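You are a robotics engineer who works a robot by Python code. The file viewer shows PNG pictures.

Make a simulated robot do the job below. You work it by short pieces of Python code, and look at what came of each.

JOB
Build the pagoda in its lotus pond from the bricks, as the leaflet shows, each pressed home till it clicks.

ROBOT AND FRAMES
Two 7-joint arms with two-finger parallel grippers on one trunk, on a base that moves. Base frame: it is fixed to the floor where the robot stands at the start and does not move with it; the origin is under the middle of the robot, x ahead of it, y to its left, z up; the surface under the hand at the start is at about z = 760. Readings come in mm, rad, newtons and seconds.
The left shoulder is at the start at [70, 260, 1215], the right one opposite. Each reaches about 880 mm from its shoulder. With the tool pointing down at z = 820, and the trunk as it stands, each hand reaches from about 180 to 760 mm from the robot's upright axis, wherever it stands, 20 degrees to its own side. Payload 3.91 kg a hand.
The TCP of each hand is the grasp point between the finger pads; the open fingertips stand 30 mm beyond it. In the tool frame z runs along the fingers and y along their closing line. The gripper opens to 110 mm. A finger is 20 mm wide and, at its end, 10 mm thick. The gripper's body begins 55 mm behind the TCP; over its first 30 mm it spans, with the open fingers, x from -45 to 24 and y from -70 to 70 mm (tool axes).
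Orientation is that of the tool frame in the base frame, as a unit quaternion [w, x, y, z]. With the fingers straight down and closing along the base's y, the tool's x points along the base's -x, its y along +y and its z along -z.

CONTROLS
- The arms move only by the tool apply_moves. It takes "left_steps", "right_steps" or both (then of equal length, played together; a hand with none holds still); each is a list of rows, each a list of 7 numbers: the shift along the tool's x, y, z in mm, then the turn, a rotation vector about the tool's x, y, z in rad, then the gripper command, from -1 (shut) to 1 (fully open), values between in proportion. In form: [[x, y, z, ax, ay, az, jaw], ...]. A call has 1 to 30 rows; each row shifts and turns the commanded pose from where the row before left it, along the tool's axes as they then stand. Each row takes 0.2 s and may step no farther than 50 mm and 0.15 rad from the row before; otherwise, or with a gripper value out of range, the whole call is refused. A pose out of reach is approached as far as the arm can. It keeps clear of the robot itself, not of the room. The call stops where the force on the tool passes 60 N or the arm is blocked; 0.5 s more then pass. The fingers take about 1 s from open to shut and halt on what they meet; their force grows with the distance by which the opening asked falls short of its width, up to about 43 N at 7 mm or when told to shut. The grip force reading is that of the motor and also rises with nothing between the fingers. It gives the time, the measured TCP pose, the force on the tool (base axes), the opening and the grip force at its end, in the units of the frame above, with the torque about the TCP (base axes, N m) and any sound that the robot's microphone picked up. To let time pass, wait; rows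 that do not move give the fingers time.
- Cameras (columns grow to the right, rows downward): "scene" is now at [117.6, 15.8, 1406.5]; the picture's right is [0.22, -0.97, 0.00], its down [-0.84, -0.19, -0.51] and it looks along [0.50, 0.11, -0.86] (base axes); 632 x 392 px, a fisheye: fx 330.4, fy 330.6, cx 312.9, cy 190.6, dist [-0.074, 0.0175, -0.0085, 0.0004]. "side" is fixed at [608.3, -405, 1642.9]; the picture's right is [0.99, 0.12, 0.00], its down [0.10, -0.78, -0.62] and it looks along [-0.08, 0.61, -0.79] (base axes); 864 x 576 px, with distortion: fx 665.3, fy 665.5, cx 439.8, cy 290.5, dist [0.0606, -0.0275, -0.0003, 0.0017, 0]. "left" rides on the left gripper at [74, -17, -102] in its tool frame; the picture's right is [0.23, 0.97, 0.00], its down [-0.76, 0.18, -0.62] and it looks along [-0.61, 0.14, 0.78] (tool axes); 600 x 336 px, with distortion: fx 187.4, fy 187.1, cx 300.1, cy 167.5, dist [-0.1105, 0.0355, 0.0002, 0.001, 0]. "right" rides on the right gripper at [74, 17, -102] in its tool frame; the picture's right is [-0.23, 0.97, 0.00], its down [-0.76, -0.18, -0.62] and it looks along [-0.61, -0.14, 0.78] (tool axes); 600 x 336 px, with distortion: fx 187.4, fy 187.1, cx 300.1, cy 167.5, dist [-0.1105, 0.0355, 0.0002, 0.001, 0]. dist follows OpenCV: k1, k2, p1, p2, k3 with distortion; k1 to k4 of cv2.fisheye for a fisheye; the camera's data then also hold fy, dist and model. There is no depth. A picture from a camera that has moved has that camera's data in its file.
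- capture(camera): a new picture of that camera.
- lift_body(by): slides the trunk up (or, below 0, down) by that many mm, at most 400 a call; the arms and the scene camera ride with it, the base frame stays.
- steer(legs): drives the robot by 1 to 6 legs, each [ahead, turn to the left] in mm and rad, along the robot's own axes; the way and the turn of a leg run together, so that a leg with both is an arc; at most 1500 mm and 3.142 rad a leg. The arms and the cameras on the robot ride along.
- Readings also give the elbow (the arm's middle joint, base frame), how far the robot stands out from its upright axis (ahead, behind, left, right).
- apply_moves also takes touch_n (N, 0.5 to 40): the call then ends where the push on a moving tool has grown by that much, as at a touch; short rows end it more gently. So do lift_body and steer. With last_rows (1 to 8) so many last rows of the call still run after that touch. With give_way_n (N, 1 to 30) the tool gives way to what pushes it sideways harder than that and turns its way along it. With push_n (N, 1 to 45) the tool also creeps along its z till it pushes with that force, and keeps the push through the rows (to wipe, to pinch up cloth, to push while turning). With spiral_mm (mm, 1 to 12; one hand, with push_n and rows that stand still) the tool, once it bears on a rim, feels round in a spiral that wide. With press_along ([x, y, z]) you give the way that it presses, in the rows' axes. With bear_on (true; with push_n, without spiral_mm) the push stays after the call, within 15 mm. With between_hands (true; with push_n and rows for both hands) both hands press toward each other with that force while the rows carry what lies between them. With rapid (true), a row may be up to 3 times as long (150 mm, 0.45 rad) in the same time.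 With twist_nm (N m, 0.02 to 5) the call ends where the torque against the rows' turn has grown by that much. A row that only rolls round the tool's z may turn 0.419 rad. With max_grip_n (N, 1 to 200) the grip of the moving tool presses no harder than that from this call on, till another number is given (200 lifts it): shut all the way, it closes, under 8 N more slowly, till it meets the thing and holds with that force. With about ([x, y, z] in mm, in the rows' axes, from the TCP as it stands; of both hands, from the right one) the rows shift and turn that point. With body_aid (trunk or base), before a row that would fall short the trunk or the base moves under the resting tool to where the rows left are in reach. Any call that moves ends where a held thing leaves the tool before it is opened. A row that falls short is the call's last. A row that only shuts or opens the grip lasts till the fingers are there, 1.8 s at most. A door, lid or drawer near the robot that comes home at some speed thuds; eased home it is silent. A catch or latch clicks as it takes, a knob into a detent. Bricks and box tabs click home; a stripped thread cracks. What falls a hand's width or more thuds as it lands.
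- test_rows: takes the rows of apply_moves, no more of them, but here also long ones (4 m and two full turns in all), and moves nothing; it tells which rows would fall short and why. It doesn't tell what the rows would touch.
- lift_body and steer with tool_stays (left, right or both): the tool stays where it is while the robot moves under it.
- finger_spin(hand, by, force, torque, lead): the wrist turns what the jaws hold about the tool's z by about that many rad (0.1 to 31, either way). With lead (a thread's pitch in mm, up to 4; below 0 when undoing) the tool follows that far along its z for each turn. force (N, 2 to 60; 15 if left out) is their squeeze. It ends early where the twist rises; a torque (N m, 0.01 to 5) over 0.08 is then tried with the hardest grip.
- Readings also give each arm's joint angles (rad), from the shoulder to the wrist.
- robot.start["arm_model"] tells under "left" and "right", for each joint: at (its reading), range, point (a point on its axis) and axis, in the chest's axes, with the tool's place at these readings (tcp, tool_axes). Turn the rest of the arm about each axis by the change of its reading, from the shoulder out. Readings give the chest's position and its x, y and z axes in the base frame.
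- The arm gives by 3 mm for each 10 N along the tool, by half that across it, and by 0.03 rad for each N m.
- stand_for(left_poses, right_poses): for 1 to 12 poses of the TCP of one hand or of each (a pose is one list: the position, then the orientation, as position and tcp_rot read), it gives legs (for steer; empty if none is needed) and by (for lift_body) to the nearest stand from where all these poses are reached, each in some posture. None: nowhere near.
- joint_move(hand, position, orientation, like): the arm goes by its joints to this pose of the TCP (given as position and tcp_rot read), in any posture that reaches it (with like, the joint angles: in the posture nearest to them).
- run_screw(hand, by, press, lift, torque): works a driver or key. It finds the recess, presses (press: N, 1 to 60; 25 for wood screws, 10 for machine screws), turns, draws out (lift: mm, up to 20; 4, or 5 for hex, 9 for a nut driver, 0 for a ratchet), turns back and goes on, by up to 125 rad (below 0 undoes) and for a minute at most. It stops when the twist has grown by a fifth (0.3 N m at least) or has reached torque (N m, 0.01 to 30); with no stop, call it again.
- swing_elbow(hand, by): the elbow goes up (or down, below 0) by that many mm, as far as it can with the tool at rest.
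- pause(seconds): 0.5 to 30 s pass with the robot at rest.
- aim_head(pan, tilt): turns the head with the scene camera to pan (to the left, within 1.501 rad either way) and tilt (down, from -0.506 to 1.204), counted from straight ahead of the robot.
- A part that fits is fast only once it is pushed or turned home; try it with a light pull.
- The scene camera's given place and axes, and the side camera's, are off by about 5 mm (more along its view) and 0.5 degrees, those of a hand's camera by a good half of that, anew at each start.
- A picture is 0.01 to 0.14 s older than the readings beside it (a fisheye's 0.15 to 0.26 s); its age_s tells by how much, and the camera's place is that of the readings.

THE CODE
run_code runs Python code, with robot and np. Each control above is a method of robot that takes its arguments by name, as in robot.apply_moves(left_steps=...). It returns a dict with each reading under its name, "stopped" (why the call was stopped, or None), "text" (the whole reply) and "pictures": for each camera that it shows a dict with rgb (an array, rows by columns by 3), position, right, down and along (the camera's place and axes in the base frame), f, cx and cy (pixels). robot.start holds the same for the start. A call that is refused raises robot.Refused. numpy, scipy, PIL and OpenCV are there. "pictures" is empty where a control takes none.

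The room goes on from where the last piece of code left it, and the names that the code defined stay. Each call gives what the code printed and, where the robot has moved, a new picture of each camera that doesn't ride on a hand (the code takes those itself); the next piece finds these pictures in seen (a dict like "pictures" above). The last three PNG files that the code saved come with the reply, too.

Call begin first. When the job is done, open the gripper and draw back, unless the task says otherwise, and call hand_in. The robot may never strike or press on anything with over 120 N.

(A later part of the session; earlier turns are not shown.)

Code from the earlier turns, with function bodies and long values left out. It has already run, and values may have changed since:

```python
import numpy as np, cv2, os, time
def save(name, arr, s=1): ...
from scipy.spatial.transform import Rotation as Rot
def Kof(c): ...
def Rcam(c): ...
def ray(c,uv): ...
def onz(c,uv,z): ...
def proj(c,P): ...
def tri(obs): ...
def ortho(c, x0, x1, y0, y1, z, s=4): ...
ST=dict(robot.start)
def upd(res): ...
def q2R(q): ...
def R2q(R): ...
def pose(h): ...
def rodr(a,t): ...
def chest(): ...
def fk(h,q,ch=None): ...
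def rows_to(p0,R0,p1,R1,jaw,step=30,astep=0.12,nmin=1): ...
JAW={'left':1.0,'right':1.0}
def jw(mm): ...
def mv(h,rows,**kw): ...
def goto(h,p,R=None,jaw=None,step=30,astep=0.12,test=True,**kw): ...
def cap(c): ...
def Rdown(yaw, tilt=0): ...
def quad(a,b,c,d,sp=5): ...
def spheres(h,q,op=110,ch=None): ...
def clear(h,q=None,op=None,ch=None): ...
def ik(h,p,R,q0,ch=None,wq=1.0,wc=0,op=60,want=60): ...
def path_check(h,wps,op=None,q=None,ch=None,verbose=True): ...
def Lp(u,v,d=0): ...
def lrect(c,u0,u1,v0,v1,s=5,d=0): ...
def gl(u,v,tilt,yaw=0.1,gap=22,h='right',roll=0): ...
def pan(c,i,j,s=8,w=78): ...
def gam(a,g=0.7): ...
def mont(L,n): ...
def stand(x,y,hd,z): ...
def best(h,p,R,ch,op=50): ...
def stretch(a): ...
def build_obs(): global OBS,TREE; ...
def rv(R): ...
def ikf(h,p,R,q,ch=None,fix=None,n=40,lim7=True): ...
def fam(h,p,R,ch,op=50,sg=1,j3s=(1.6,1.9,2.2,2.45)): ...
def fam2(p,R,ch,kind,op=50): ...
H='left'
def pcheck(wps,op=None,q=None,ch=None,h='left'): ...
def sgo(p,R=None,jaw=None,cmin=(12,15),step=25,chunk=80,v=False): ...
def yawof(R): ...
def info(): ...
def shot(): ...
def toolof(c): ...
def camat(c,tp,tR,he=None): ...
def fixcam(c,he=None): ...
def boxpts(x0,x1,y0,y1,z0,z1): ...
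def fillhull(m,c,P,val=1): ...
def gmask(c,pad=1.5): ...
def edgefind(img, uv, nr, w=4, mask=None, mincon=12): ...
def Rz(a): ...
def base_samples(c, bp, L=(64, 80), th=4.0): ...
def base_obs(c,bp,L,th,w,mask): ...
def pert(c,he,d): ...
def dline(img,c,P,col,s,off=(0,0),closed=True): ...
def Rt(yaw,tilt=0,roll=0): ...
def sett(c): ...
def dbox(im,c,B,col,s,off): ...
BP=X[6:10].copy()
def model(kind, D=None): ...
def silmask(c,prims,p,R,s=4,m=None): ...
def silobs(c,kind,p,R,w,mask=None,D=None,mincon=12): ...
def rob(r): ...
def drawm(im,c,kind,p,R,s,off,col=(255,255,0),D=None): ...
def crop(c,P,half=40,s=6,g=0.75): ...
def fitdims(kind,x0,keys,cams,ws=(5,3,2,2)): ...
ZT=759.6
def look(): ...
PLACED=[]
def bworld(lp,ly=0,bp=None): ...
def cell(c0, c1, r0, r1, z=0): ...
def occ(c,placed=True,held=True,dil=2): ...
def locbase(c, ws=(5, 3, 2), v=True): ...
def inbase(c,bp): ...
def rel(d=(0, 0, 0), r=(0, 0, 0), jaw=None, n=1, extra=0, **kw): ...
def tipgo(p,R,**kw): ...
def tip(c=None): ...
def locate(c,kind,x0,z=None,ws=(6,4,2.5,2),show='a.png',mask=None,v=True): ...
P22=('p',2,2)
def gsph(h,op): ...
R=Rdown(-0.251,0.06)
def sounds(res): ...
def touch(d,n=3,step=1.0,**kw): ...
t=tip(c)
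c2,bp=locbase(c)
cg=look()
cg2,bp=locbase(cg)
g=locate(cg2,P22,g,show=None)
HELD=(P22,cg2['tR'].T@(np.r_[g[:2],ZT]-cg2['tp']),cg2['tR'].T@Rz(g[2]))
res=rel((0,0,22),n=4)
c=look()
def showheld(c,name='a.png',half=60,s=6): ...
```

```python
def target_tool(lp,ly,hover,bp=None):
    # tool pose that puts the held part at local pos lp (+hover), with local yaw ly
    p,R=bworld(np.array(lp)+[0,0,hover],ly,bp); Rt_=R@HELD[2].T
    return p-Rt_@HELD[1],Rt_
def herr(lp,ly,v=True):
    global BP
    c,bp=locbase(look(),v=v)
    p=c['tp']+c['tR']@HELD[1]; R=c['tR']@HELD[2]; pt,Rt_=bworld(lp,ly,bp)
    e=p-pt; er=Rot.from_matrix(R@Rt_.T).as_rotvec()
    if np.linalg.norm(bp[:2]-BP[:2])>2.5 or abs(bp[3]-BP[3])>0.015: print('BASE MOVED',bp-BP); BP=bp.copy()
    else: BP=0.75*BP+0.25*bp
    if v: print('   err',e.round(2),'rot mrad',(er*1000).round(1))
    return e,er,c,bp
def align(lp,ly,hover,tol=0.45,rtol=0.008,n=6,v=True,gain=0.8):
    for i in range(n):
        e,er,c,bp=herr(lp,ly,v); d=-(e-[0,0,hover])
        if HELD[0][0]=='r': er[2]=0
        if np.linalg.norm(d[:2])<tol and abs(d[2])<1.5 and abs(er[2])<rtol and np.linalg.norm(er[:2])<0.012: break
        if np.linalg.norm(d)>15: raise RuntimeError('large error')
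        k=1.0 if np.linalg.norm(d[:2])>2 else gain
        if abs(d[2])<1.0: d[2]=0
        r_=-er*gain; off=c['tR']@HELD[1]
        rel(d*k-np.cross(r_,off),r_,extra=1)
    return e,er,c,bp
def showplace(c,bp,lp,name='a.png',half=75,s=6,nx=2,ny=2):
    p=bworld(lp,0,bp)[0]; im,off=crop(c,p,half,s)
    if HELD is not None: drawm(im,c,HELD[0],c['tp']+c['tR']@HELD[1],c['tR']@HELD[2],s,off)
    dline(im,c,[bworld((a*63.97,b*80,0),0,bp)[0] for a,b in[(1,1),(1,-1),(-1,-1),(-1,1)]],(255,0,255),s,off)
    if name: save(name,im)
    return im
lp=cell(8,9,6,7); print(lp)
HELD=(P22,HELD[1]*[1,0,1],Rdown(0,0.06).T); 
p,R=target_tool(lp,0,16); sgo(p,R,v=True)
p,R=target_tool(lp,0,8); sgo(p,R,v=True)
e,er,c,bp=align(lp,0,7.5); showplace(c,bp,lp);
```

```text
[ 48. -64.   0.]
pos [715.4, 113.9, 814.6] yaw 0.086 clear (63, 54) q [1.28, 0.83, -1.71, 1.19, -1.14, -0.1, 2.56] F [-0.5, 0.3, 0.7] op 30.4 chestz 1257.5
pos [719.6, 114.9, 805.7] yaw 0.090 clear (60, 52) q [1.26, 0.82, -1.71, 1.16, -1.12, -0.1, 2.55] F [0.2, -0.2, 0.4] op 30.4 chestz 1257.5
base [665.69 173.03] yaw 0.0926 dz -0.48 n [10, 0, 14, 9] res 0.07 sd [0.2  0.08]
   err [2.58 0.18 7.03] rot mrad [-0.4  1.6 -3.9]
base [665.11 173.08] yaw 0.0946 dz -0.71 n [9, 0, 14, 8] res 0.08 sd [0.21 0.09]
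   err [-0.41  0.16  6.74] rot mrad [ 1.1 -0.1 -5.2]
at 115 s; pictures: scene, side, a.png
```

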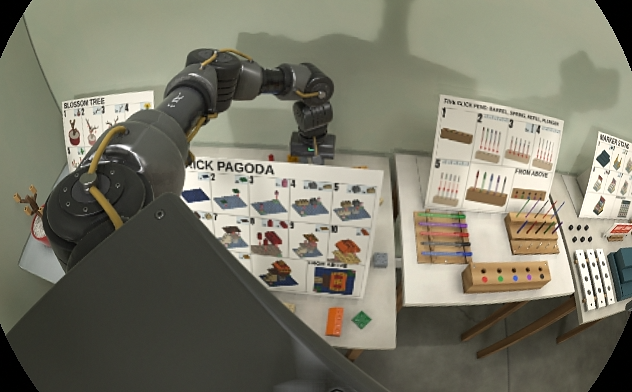

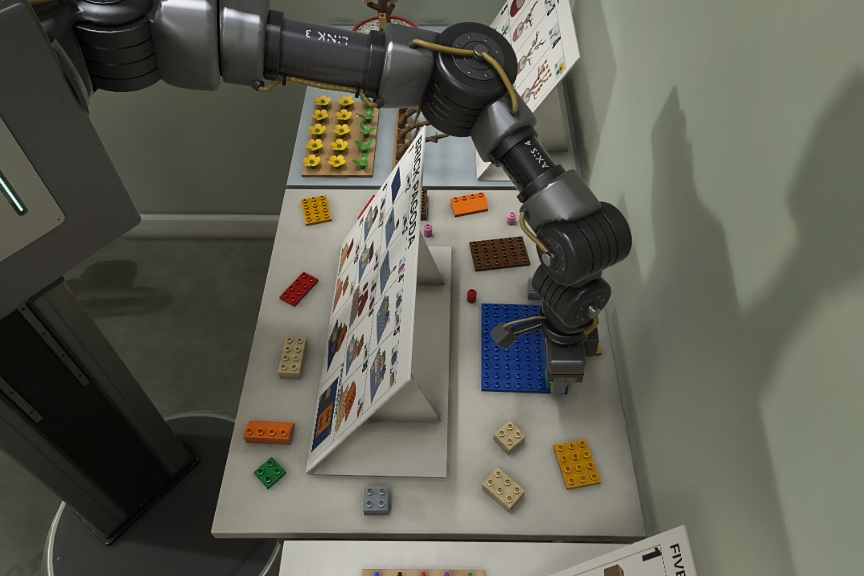

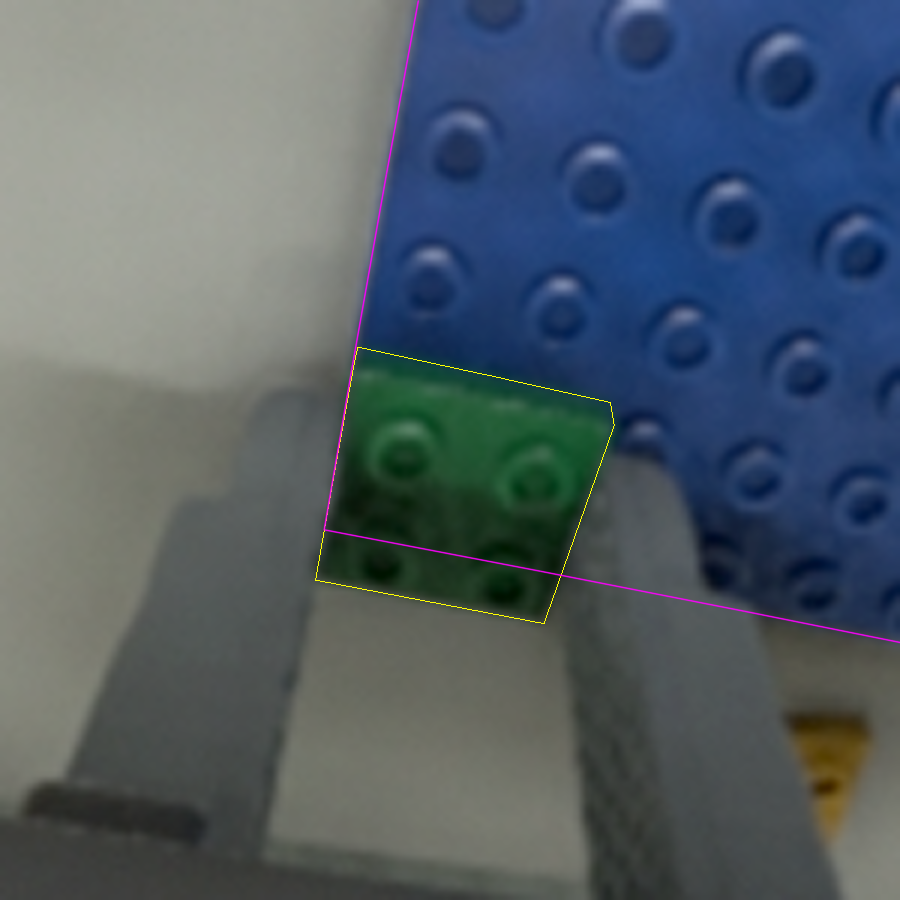

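```python
res=touch(9,3,0.7); print(sounds(res))
e,er,c,bp=herr(lp,0); showplace(c,bp,lp);
```

```text
['t: 117.5', 'left_position: [716.7, 112.0, 802.2]', 'left_ft_force: [-0.1, 0.0, -0.2]', 'left_ft_torque: [0.02, -0.01, -0.01]', 'left_opening: 30.4', 'left_grasp_force: 43.0', "stopped in row 10 (left hand): the force on the tool changed by as much as was asked; the commanded pose now lies on the row's line, as far along as the tool got"]
base [664.74 172.39] yaw 0.0972 dz -0.91 n [10, 0, 14, 8] res 0.10 sd [0.2  0.09]
   err [ 0.33 -0.37  2.68] rot mrad [ 0.8 -0.1 -5.4]
at 118 s; pictures: scene, side, a.png
```

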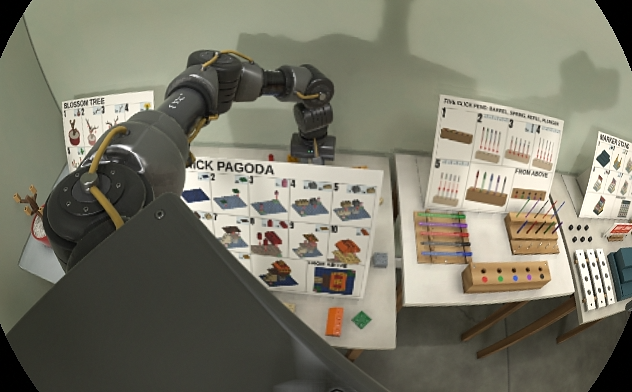

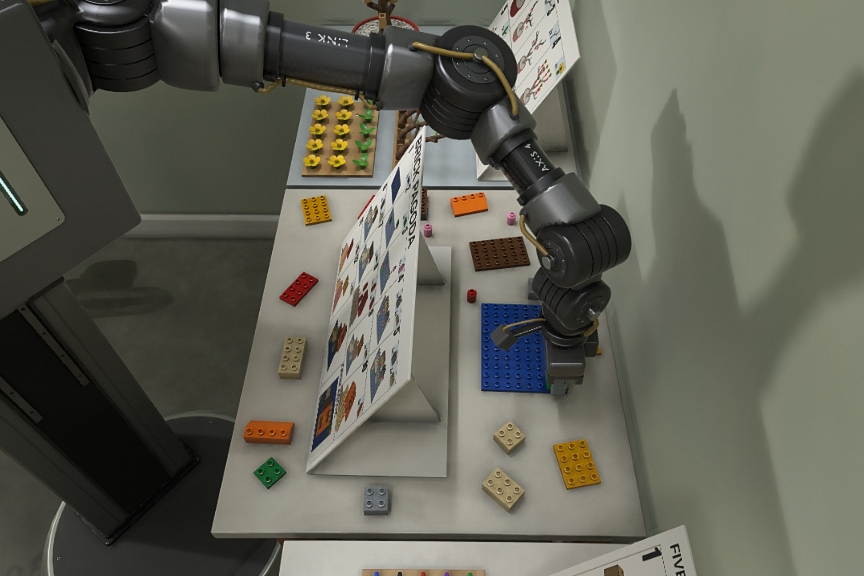

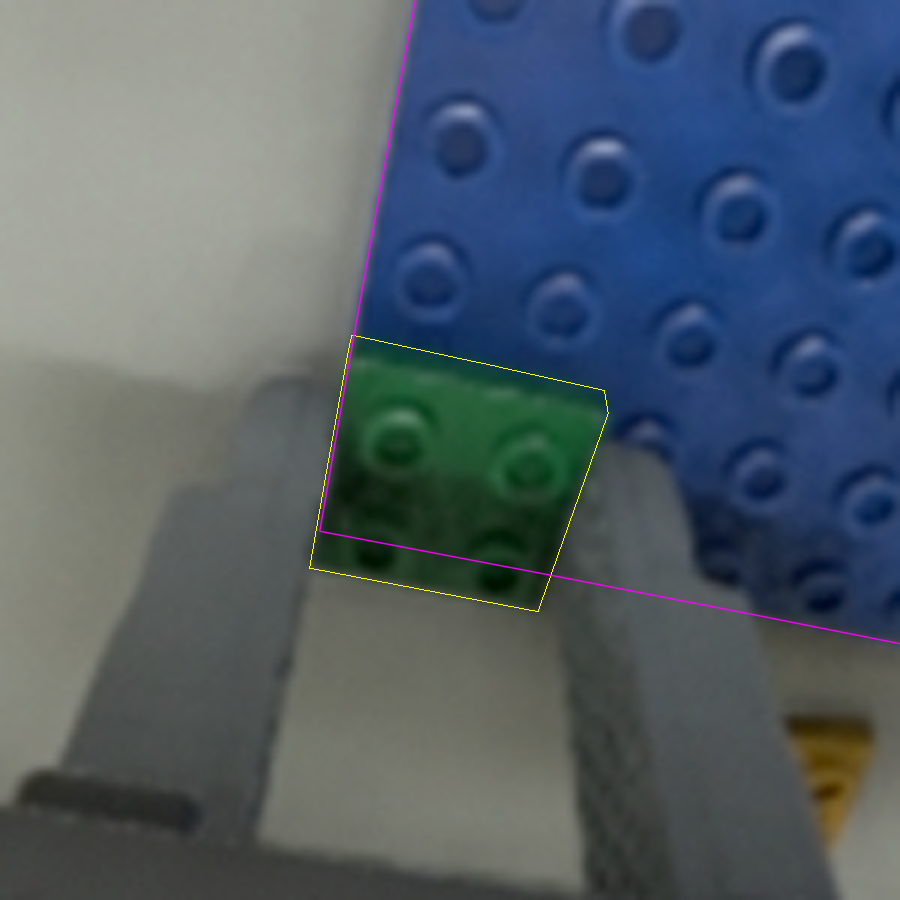

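```python
def push(F,n=6,**kw):
    R=pose(H)[1]; pa=[float(x) for x in R.T@np.array([0,0,-1.])]
    return mv(H,[[0,0,0,0,0,0,JAW[H]]]*n,push_n=F,press_along=pa,**kw)
res=push(12,8); print(sounds(res))
e,er,c,bp=herr(lp,0); showplace(c,bp,lp);
```

```text
['t: 119.5', 'left_position: [717.1, 113.6, 801.3]', 'left_ft_force: [-0.2, 2.1, 13.3]', 'left_mean force: [-0.6, 1.45, 10.0]', 'left_ft_torque: [0.14, 0.08, -0.03]', 'left_opening: 30.4', 'left_grasp_force: 42.7']
base [664.72 173.35] yaw 0.0959 dz -1.54 n [10, 0, 14, 8] res 0.11 sd [0.2  0.09]
   err [ 0.6  -0.34  1.51] rot mrad [ 4.  -1.4 -3.6]
at 120 s; pictures: scene, side, a.png
```

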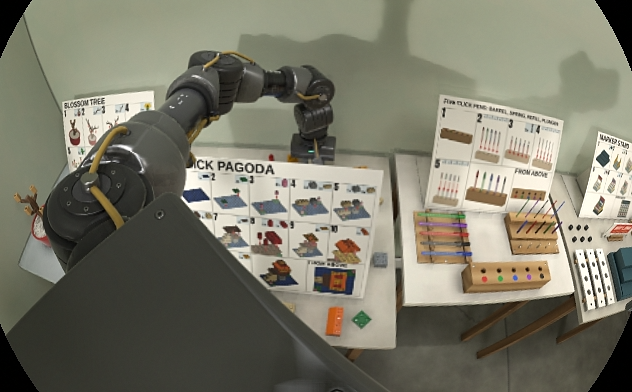

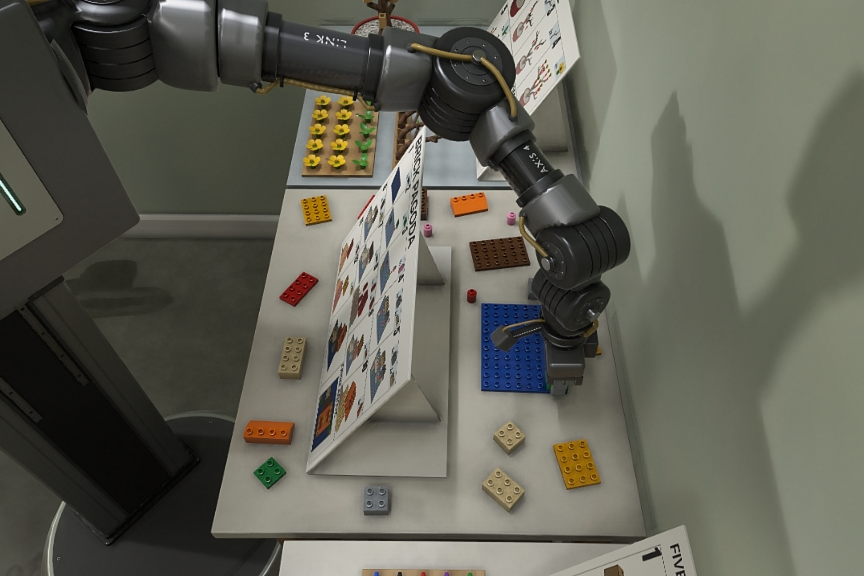

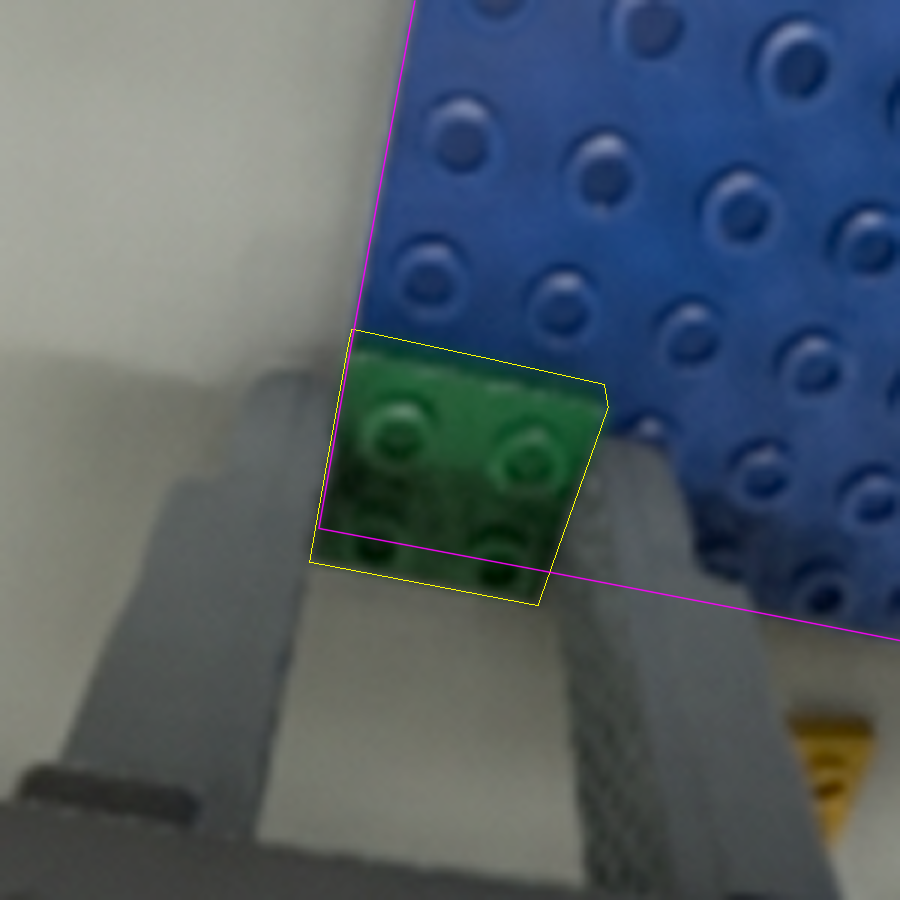

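```python
res=push(25,8); print(sounds(res))
e,er,c,bp=herr(lp,0); showplace(c,bp,lp);
```

```text
['t: 121.3', 'left_position: [717.0, 113.4, 801.1]', 'left_ft_force: [-1.6, 3.6, 25.9]', 'left_mean force: [-0.52, 2.69, 22.79]', 'left_ft_torque: [0.41, 0.13, 0.0]', 'left_opening: 30.4', 'left_grasp_force: 43.1']
base [664.86 174.03] yaw 0.0962 dz -1.15 n [10, 0, 14, 8] res 0.09 sd [0.19 0.08]
   err [ 0.55 -0.36  1.1 ] rot mrad [12.5 -2.8 -5.1]
at 121 s; pictures: scene, side, a.png
```

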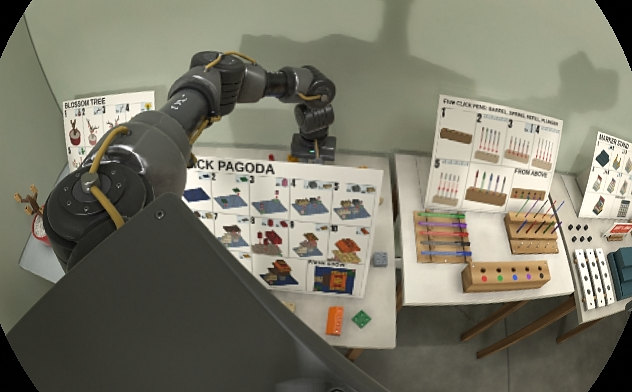

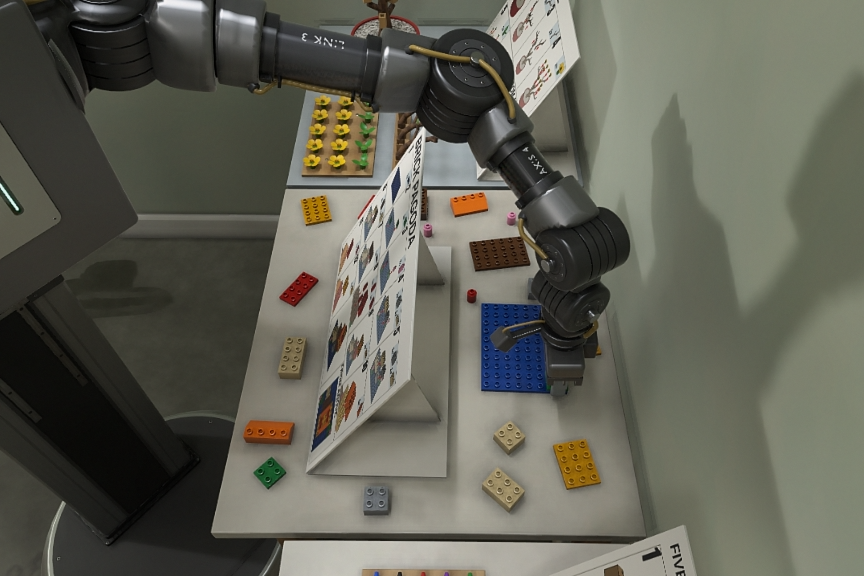

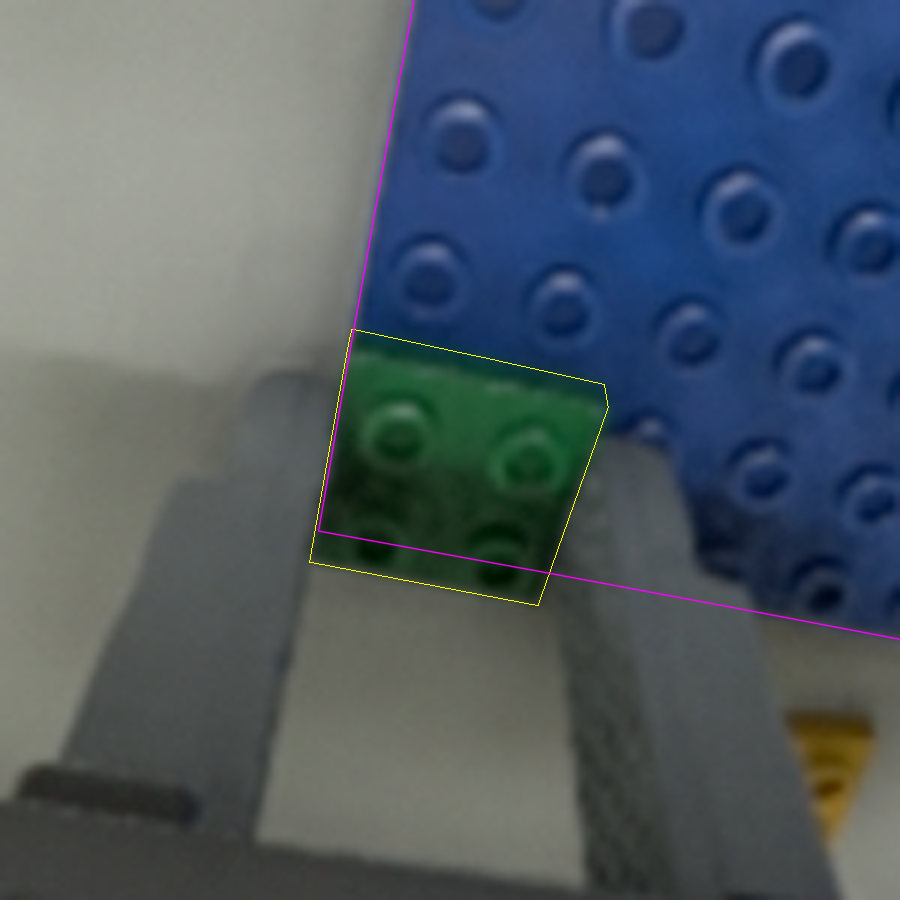

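```python
res=upd(robot.pause(seconds=0.5)); print(sounds(res))
def relax(lim=2.0):
    for i in range(4):
        res=upd(robot.pause(seconds=0.5)); F=np.array(ST.get('left_mean force',ST['left_ft_force']))
        if F[2]<lim: break
        rel((0,0,(F[2]-1)*0.28))
    return F
print(relax())
res=mv(H,[[0,0,0,0,0,0,jw(38)]]*2); print(sounds(res))
res=rel((0,0,18),n=4); print(sounds(res))
HELD=None; PLACED.append(('greenB',P22,lp,0))
c,bp=locbase(look())
def showb(c,bp,lp,name='a.png',half=60,s=7,parts=None):
    im,off=crop(c,bworld(lp,0,bp)[0],half,s)
    for n,k,l_,ly in (PLACED[-1:] if parts is None else parts): drawm(im,c,k,*bworld(l_,ly,bp),s,off)
    if name: save(name,im)
    return im
showb(c,bp,lp);
```

```text
['t: 121.8', 'left_position: [717.0, 113.4, 801.1]', 'left_ft_force: [-0.5, 2.8, 24.7]', 'left_mean force: [-0.6, 2.95, 25.15]', 'left_ft_torque: [0.43, 0.11, -0.01]', 'left_opening: 30.4', 'left_grasp_force: 42.8']
[0.76 0.01 2.55]
['t: 126.6', 'left_position: [717.1, 114.1, 801.3]', 'left_ft_force: [0.2, 0.7, 3.0]', 'left_mean force: [0.32, 0.06, 2.87]', 'left_ft_torque: [0.11, 0.03, 0.03]', 'left_opening: 37.6', 'left_grasp_force: 0.3']
['t: 127.8', 'left_position: [716.2, 114.2, 817.3]', 'left_ft_force: [-0.5, 0.4, 1.0]', 'left_ft_torque: [-0.04, 0.04, -0.01]', 'left_opening: 37.6', 'left_grasp_force: 0.2']
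base [663.83 176.91] yaw 0.0895 dz -0.29 n [10, 0, 14, 12] res 0.12 sd [0.23 0.09]
at 128 s; pictures: scene, side, a.png
```

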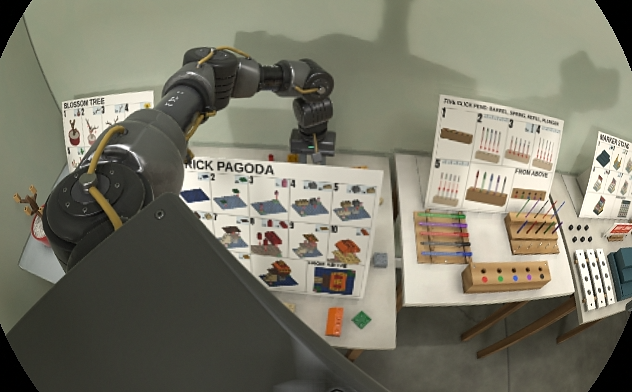

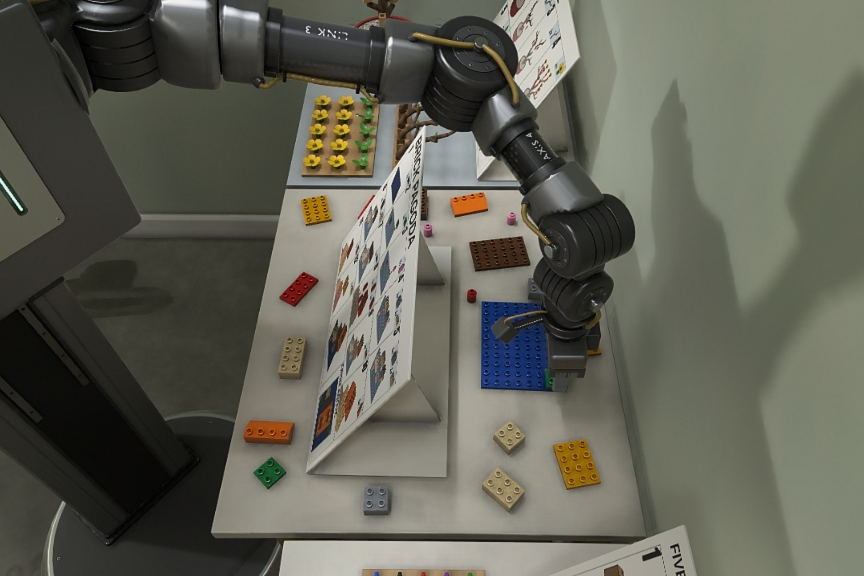

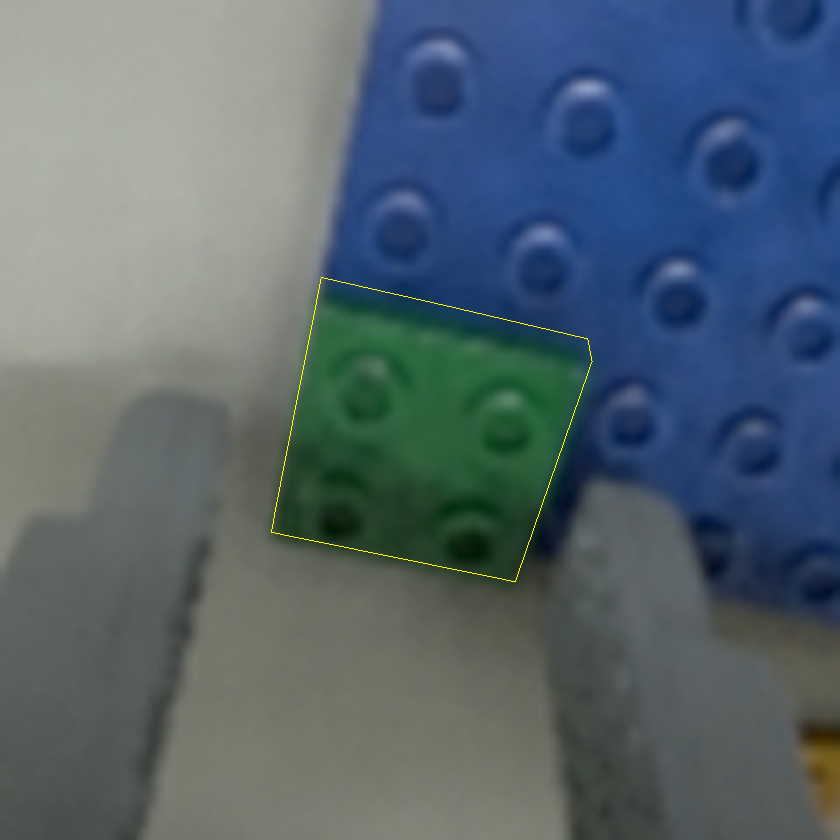

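```python
BP=bp.copy()
def tipalign(lp,ztop,hover=4,tol=0.7,n=4,v=True):
    global BP
    for i in range(n):
        c,bp=locbase(look(),v=v); BP=bp.copy(); d=bworld((lp[0],lp[1],ztop+hover),0,bp)[0]-tip(c)
        if v: print('   tip err',-d)
        if np.linalg.norm(d[:2])<tol and abs(d[2])<1.5: break
        if np.linalg.norm(d)>15: raise RuntimeError('large error')
        rel(d*0.9,extra=1)
    return c,bp
def tipz():
    c,bp=locbase(look(),v=False); return Rz(bp[3]).T@(tip(c)-bp[:3])
mv(H,[[0,0,0,0,0,0,jw(5)]])
tipgo(bworld(lp+[0,0,17])[0],Rdown(BP[3]))
c,bp=tipalign(lp,11,4)
res=touch(8,3,0.7); print(sounds(res),tipz())
for F in(10,20,30):
    res=push(F,6); print(sounds(res),tipz())
    if 'click' in res['text']: break
```

```text
base [665.06 177.14] yaw 0.0855 dz -0.13 n [12, 2, 13, 8] res 0.11 sd [0.15 0.11]
   tip err [ 0.01 -0.09  1.61]
base [665.1  177.38] yaw 0.0886 dz -1.00 n [12, 2, 14, 8] res 0.11 sd [0.16 0.11]
   tip err [ 0.4  -0.55  0.22]
['t: 132.0', 'left_position: [719.2, 117.0, 808.3]', 'left_ft_force: [-0.9, 0.6, 0.3]', 'left_ft_torque: [-0.01, -0.01, 0.03]', 'left_opening: 5.0', 'left_grasp_force: 0.1', "stopped in row 7 (left hand): the force on the tool changed by as much as was asked; the commanded pose now lies on the row's line, as far along as the tool got"] [ 49.2  -64.36  12.52]
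['t: 133.5', 'left_position: [719.1, 117.0, 808.0]', 'left_ft_force: [0.0, 0.8, 10.3]', 'left_mean force: [-0.52, 0.59, 8.32]', 'left_ft_torque: [0.0, 0.02, 0.03]', 'left_opening: 5.0', 'left_grasp_force: 0.4'] [ 49.13 -64.37  12.13]
['t: 134.8', 'left_position: [718.4, 117.6, 807.0]', 'left_ft_force: [0.2, 1.9, 20.6]', 'left_mean force: [-0.3, 1.21, 16.41]', 'left_ft_torque: [0.02, 0.08, -0.01]', 'left_opening: 5.0', 'left_grasp_force: 0.4', 'heard: click'] [ 49.01 -64.33  10.57]
at 135 s; pictures: scene, side
```

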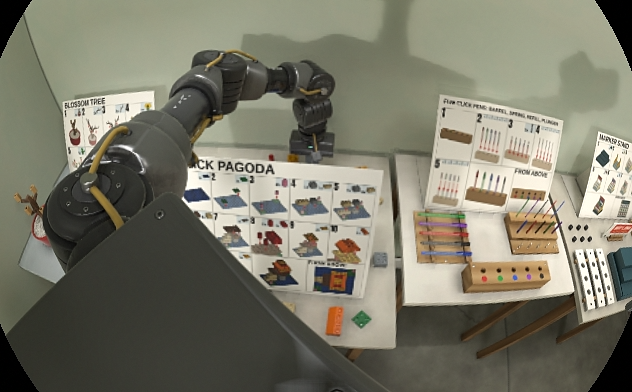

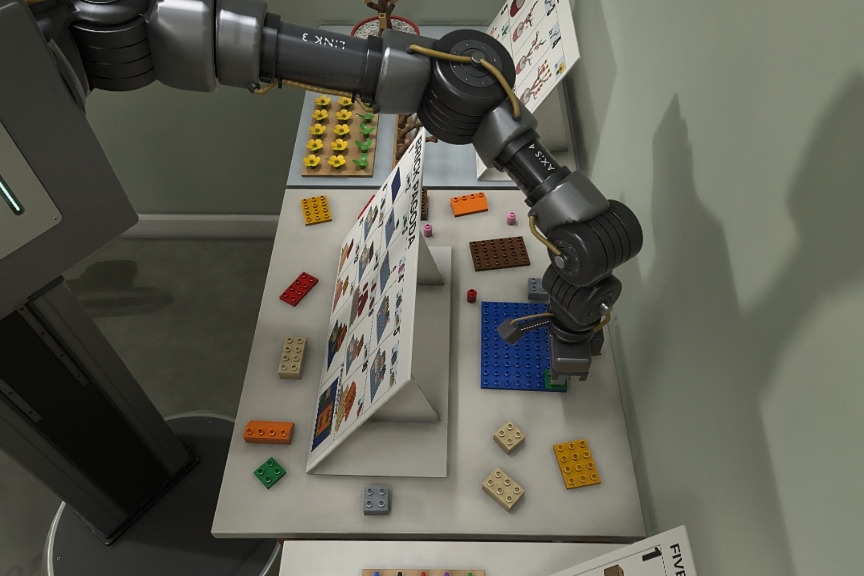

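```python
res=push(30,5); print(sounds(res),tipz())
rel((0,0,30),n=4); rel((-30,20,30),jaw=jw(48),n=3)
c,bp=locbase(look()); BP=bp.copy(); showb(c,bp,lp)
for name,p,yaw in[('greenA',(331,-68,792),-0.8),('tan24',(314,111,797),-1.5),('redplate',(289,250,791),-0.9),('yelB',(273,419,791),0),('slopeA',(315,-12,796),-1.57),('red24',(379,418,796),-0.9)]:
    print(name)
    for hd in(0.2,0,-0.25,-0.55):
        for z in(1300,1420):
            f=fam2(p,Rdown(yaw),stand(0,0,hd,z),'out'); print('   ',hd,z,[x[0] for x in f],f[min(1,len(f)-1)][1] if f else None)
```

```text
['t: 136.1', 'left_position: [718.3, 117.5, 806.9]', 'left_ft_force: [0.1, 2.0, 28.6]', 'left_mean force: [-0.52, 2.1, 27.42]', 'left_ft_torque: [0.13, 0.09, -0.05]', 'left_opening: 5.0', 'left_grasp_force: 0.3'] [ 48.99 -64.38  10.45]
base [663.96 177.12] yaw 0.0832 dz 0.47 n [6, 15, 14, 11] res 0.08 sd [0.11 0.13]
greenA
    0.2 1300 [] None
    0.2 1420 [81] [0.65, -0.37, -1.6, 0.72, -1.02, -0.77, 1.45]
    0 1300 [76, 96] [1.28, -0.32, -2.2, 1.51, -1.02, -0.24, 2.62]
    0 1420 [73, 86, 96] [0.82, -0.23, -1.9, 1.0, -1.04, -0.54, 1.97]
    -0.25 1300 [35, 87, 96] [1.29, -0.1, -2.2, 1.73, -1.01, -0.36, 2.83]
    -0.25 1420 [67, 81, 95, 96] [0.85, 0.0, -1.9, 1.27, -1.03, -0.59, 2.24]
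    -0.55 1300 [11, 62, 88] [1.26, 0.17, -2.2, 1.96, -1.03, -0.53, 3.06]
    -0.55 1420 [49, 68, 83, 96] [0.84, 0.27, -1.9, 1.53, -0.97, -0.68, 2.49]
tan24
    0.2 1300 [86, 96, 97] [1.3, -0.02, -2.2, 1.83, -1.02, -0.41, 1.69]
    0.2 1420 [75, 83, 92, 98] [0.86, 0.09, -1.9, 1.38, -1.03, -0.62, 1.11]
    0 1300 [51, 81, 93] [1.27, 0.15, -2.2, 1.98, -1.04, -0.53, 1.85]
    0 1420 [69, 76, 84, 91] [0.84, 0.27, -1.9, 1.55, -1.0, -0.69, 1.27]
    -0.25 1300 [11, 49, 67] [1.2, 0.37, -2.2, 2.14, -1.07, -0.7, 2.03]
    -0.25 1420 [63, 68, 74, 79] [0.78, 0.48, -1.9, 1.72, -0.91, -0.78, 1.41]
    -0.55 1300 [-8, 20, 31] [1.06, 0.63, -2.2, 2.3, -1.07, -0.92, 2.18]
    -0.55 1420 [57, 58, 57, 59] [0.65, 0.72, -1.9, 1.87, -0.69, -0.89, 1.46]
redplate
    0.2 1300 [83, 87, 91, 94] [1.09, 0.49, -1.9, 1.98, -1.21, -0.61, 1.93]
    0.2 1420 [90, 93, 96, 99] [0.85, 0.45, -1.9, 1.58, -0.88, -0.64, 1.48]
    0 1300 [76, 78, 81, 82] [1.01, 0.69, -1.9, 2.12, -1.17, -0.72, 2.03]
    0 1420 [85, 86, 88, 89] [0.78, 0.64, -1.9, 1.71, -0.78, -0.71, 1.55]
    -0.25 1300 [67, 67, 68, 66] [0.87, 0.94, -1.9, 2.25, -1.02, -0.87, 2.04]
    -0.25 1420 [81, 81, 80, 80] [0.64, 0.85, -1.9, 1.83, -0.56, -0.79, 1.57]
    -0.55 1300 [64, 63, 56, 50] [0.51, 1.25, -1.9, 2.32, -0.37, -1.0, 1.64]
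    -0.55 1420 [83, 80, 78, 72] [0.37, 1.03, -1.9, 1.9, -0.13, -0.83, 1.48]
yelB
    0.2 1300 [120, 120, 120, 120] [1.1, 0.94, -1.9, 1.93, -0.97, -0.49, 2.25]
    0.2 1420 [120, 120, 120, 120] [0.86, 0.8, -1.9, 1.54, -0.68, -0.45, 1.99]
    0 1300 [120, 120, 120, 120] [0.97, 1.19, -1.9, 2.05, -0.81, -0.56, 2.23]
    0 1420 [120, 120, 120, 120] [0.73, 1.0, -1.9, 1.65, -0.51, -0.49, 2.02]
    -0.25 1300 [120, 120, 120, 120] [0.68, 1.45, -1.9, 2.12, -0.43, -0.6, 2.11]
    -0.25 1420 [120, 120, 120, 120] [0.49, 1.18, -1.9, 1.73, -0.2, -0.5, 2.04]
    -0.55 1300 [120, 120, 120, 120] [0.07, 1.53, -1.9, 2.09, 0.3, -0.54, 1.98]
    -0.55 1420 [120, 120, 120, 120] [0.08, 1.23, -1.9, 1.69, 0.26, -0.46, 2.12]
slopeA
    0.2 1300 [101, 107] [1.28, -0.35, -2.2, 1.56, -1.04, -0.27, 1.72]
    0.2 1420 [83, 95, 107] [0.8, -0.23, -1.9, 1.06, -1.07, -0.59, 1.07]
    0 1300 [60, 100, 107] [1.29, -0.19, -2.2, 1.72, -1.04, -0.36, 1.9]
    0 1420 [77, 90, 103, 107] [0.83, -0.06, -1.9, 1.26, -1.06, -0.62, 1.29]
    -0.25 1300 [20, 71, 105] [1.27, 0.02, -2.2, 1.91, -1.06, -0.49, 2.11]
    -0.25 1420 [73, 84, 96, 106] [0.83, 0.15, -1.9, 1.48, -1.04, -0.69, 1.51]
    -0.55 1300 [-6, 46, 75] [1.2, 0.27, -2.2, 2.12, -1.1, -0.67, 2.35]
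    -0.55 1420 [43, 59, 75, 89] [0.78, 0.4, -1.9, 1.69, -0.96, -0.79, 1.71]
red24
    0.2 1300 [39, 39, 39, 39] [1.22, 0.76, -1.9, 1.63, -1.01, -0.29, 1.31]
    0.2 1420 [39, 39, 39, 39] [0.98, 0.6, -1.9, 1.23, -0.78, -0.24, 1.08]
    0 1300 [39, 39, 39, 39] [1.15, 1.04, -1.9, 1.8, -0.92, -0.35, 1.35]
    0 1420 [39, 39, 39, 39] [0.9, 0.86, -1.9, 1.41, -0.66, -0.3, 1.16]
    -0.25 1300 [39, 39, 39, 39] [0.97, 1.36, -1.9, 1.93, -0.71, -0.4, 1.33]
    -0.25 1420 [39, 39, 39, 39] [0.72, 1.12, -1.9, 1.56, -0.44, -0.32, 1.22]
    -0.55 1300 [39, 39, 39, 39] [0.49, 1.61, -1.9, 1.98, -0.18, -0.37, 1.27]
    -0.55 1420 [39, 39, 39, 39] [0.34, 1.29, -1.9, 1.6, -0.02, -0.3, 1.32]
at 138 s; pictures: scene, side, a.png
```

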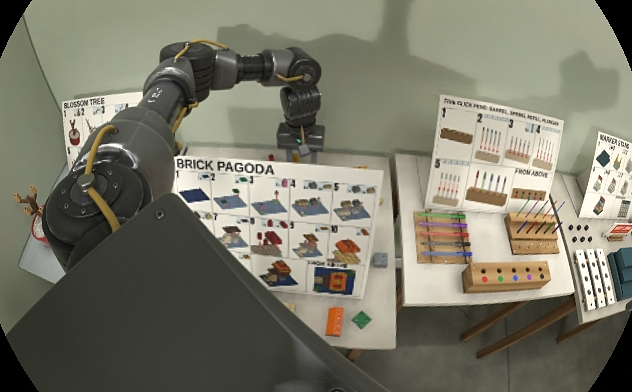

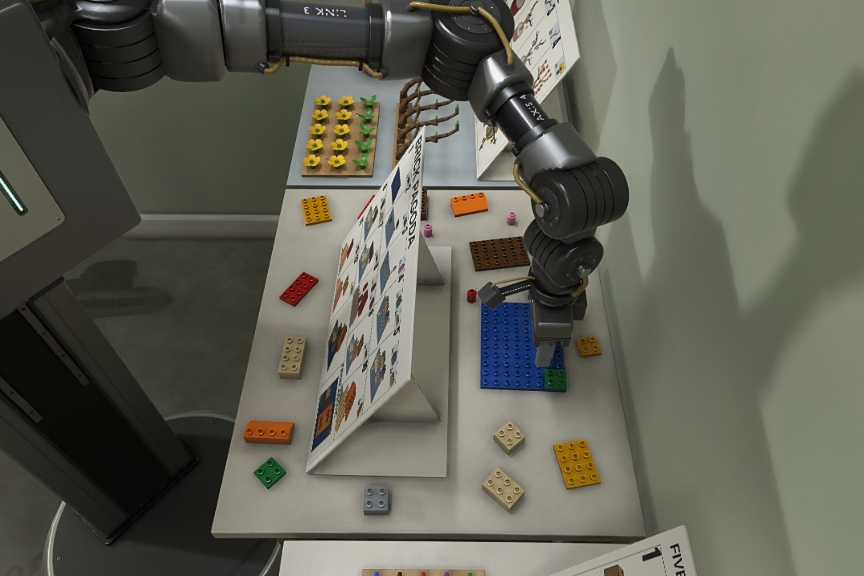

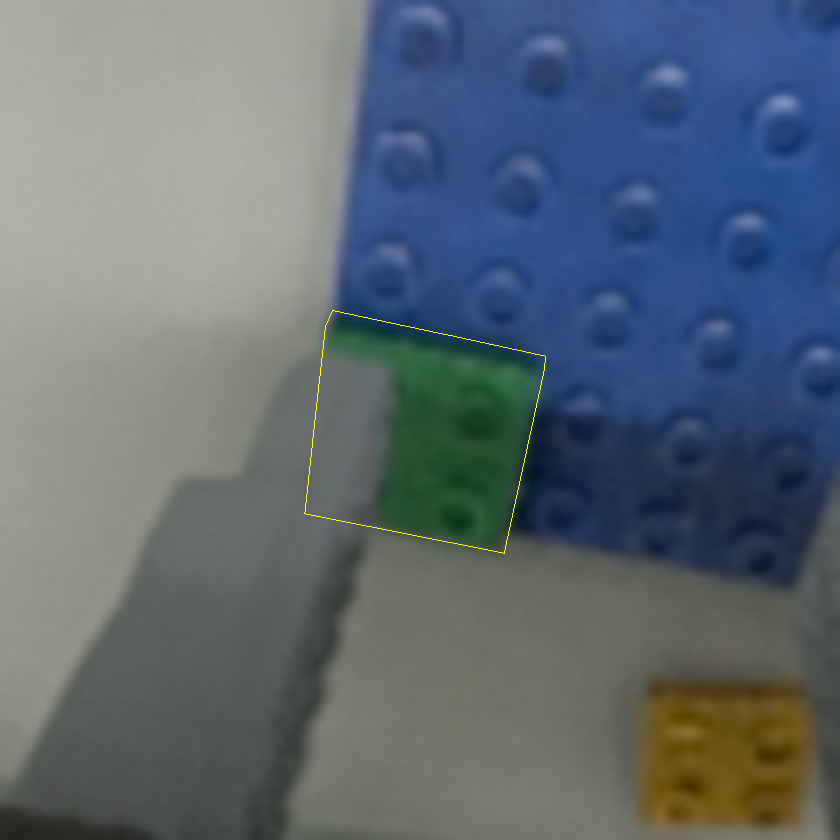

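```python
def trunk(z,stay=False):
    d=z-ST['chest position'][2]
    if abs(d)<4: return
    if not stay:
        cp,cR=chest(); cl=[clear(H,ch=(cp+[0,0,d*t],cR)) for t in np.linspace(0,1,8)]
        if min(c[0] for c in cl)<15 or min(c[1] for c in cl)<15: raise RuntimeError('trunk clearance %s'%cl)
    res=upd(robot.lift_body(by=float(d),**({'tool_stays':'left'} if stay else {})))
    if res['stopped']: print('trunk',res['stopped'])
sgo((665,150,950),Rdown(-0.8),v=True)
trunk(1420); info()
for x in pcheck([((450,0,1110),Rdown(-0.8)),((345,-68,960),Rdown(-0.8)),((331,-68,830),Rdown(-0.8)),((331,-68,792),Rdown(-0.8))],48): print(x)
```

```text
pos [665.3, 148.7, 950.8] yaw -0.801 clear (70, 99) q [1.76, 1.03, -2.03, 1.68, -1.26, 0.06, 1.95] F [-0.8, -0.1, -0.6] op 47.5 chestz 1257.5
pos [666.3, 148.9, 1111.1] yaw -0.799 clear (94, 98) q [1.76, 1.03, -2.02, 1.67, -1.26, 0.06, 1.94] F [-0.2, -0.6, 0.6] op 47.5 chestz 1420.2
([52, 111], 0.0, [1.68, 0.62, -1.93, 2.32, -1.29, -0.13, 2.98])
([62, 144], 15.0, [1.09, 0.33, -1.74, 2.01, -1.45, -0.54, 2.98])
([32, 75], 5.3, [0.86, 0.29, -1.82, 1.65, -1.14, -0.71, 2.6])
([14, 65], 0.0, [0.81, 0.28, -1.85, 1.52, -1.0, -0.7, 2.45])
at 143 s; pictures: scene, side
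```

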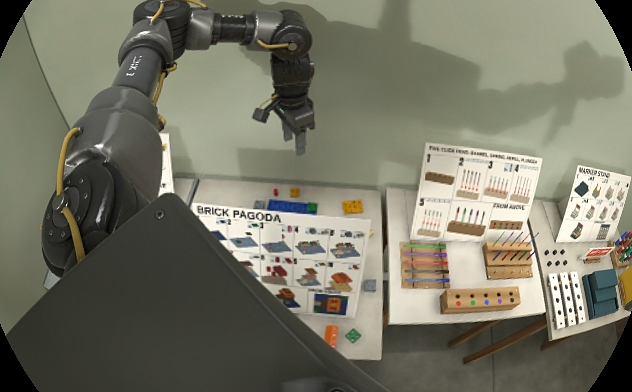

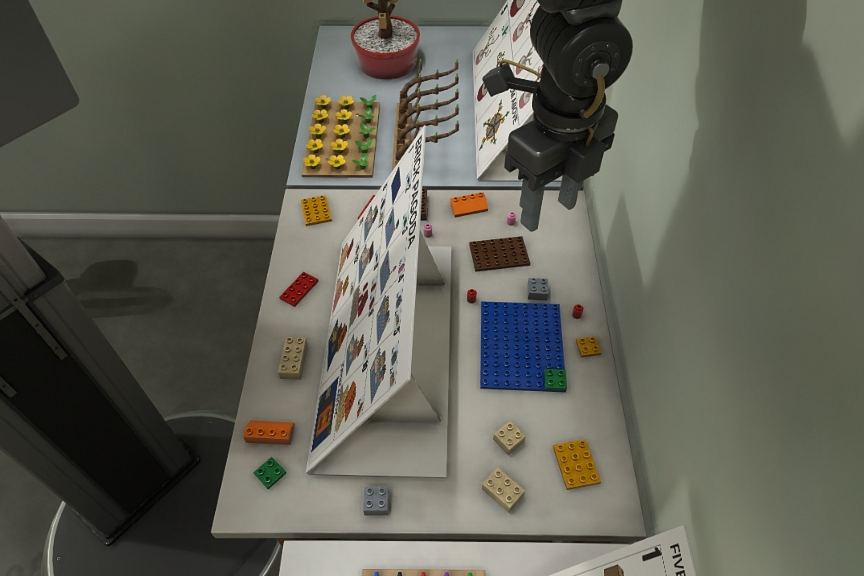

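```python
wps=[((450,-10,1110),Rdown(-1.5)),((345,-68,960),Rdown(-1.5)),((331,-70,860),Rdown(-1.0)),((331,-70,825),Rdown(-0.8))]
for x in pcheck(wps,48): print(x)
for p,R in wps: sgo(p,R,v=True)
c=look(); save('b.png',c['rgb'],2)
g=locate(c,P22,(332,-73,-0.75),ws=(8,6,4,2.5,2))
```

```text
([52, 111], 0.0, [1.69, 0.59, -1.95, 2.29, -1.27, -0.13, 2.28])
([61, 168], 0.0, [1.31, 0.23, -2.06, 2.06, -1.19, -0.48, 2.42])
([45, 114], 0.0, [1.07, 0.22, -2.07, 1.77, -1.05, -0.6, 2.63])
([30, 92], 0.0, [0.99, 0.23, -2.06, 1.65, -0.98, -0.61, 2.7])
pos [450.4, -8.6, 1109.4] yaw -1.506 clear (64, 167) q [1.73, 0.58, -2.01, 2.3, -1.21, -0.13, 2.27] F [-0.4, 0.9, 0.3] op 47.5 chestz 1421.6
pos [344.8, -68.6, 959.7] yaw -1.499 clear (78, 167) q [1.31, 0.22, -2.09, 2.05, -1.16, -0.48, 2.41] F [-0.3, -0.5, -1.2] op 47.5 chestz 1426.0
pos [332.1, -69.5, 859.8] yaw -0.999 clear (44, 114) q [1.08, 0.22, -2.09, 1.78, -1.04, -0.59, 2.64] F [0.3, -0.3, 0.0] op 47.5 chestz 1420.5
pos [331.4, -70.8, 825.1] yaw -0.799 clear (31, 93) q [0.99, 0.22, -2.06, 1.65, -0.98, -0.61, 2.7] F [0.2, 0.3, 0.2] op 47.5 chestz 1420.8
part [334.39, -76.026, -0.631] n 43 res 0.13
at 154 s; pictures: scene, side, b.png, a.png
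```

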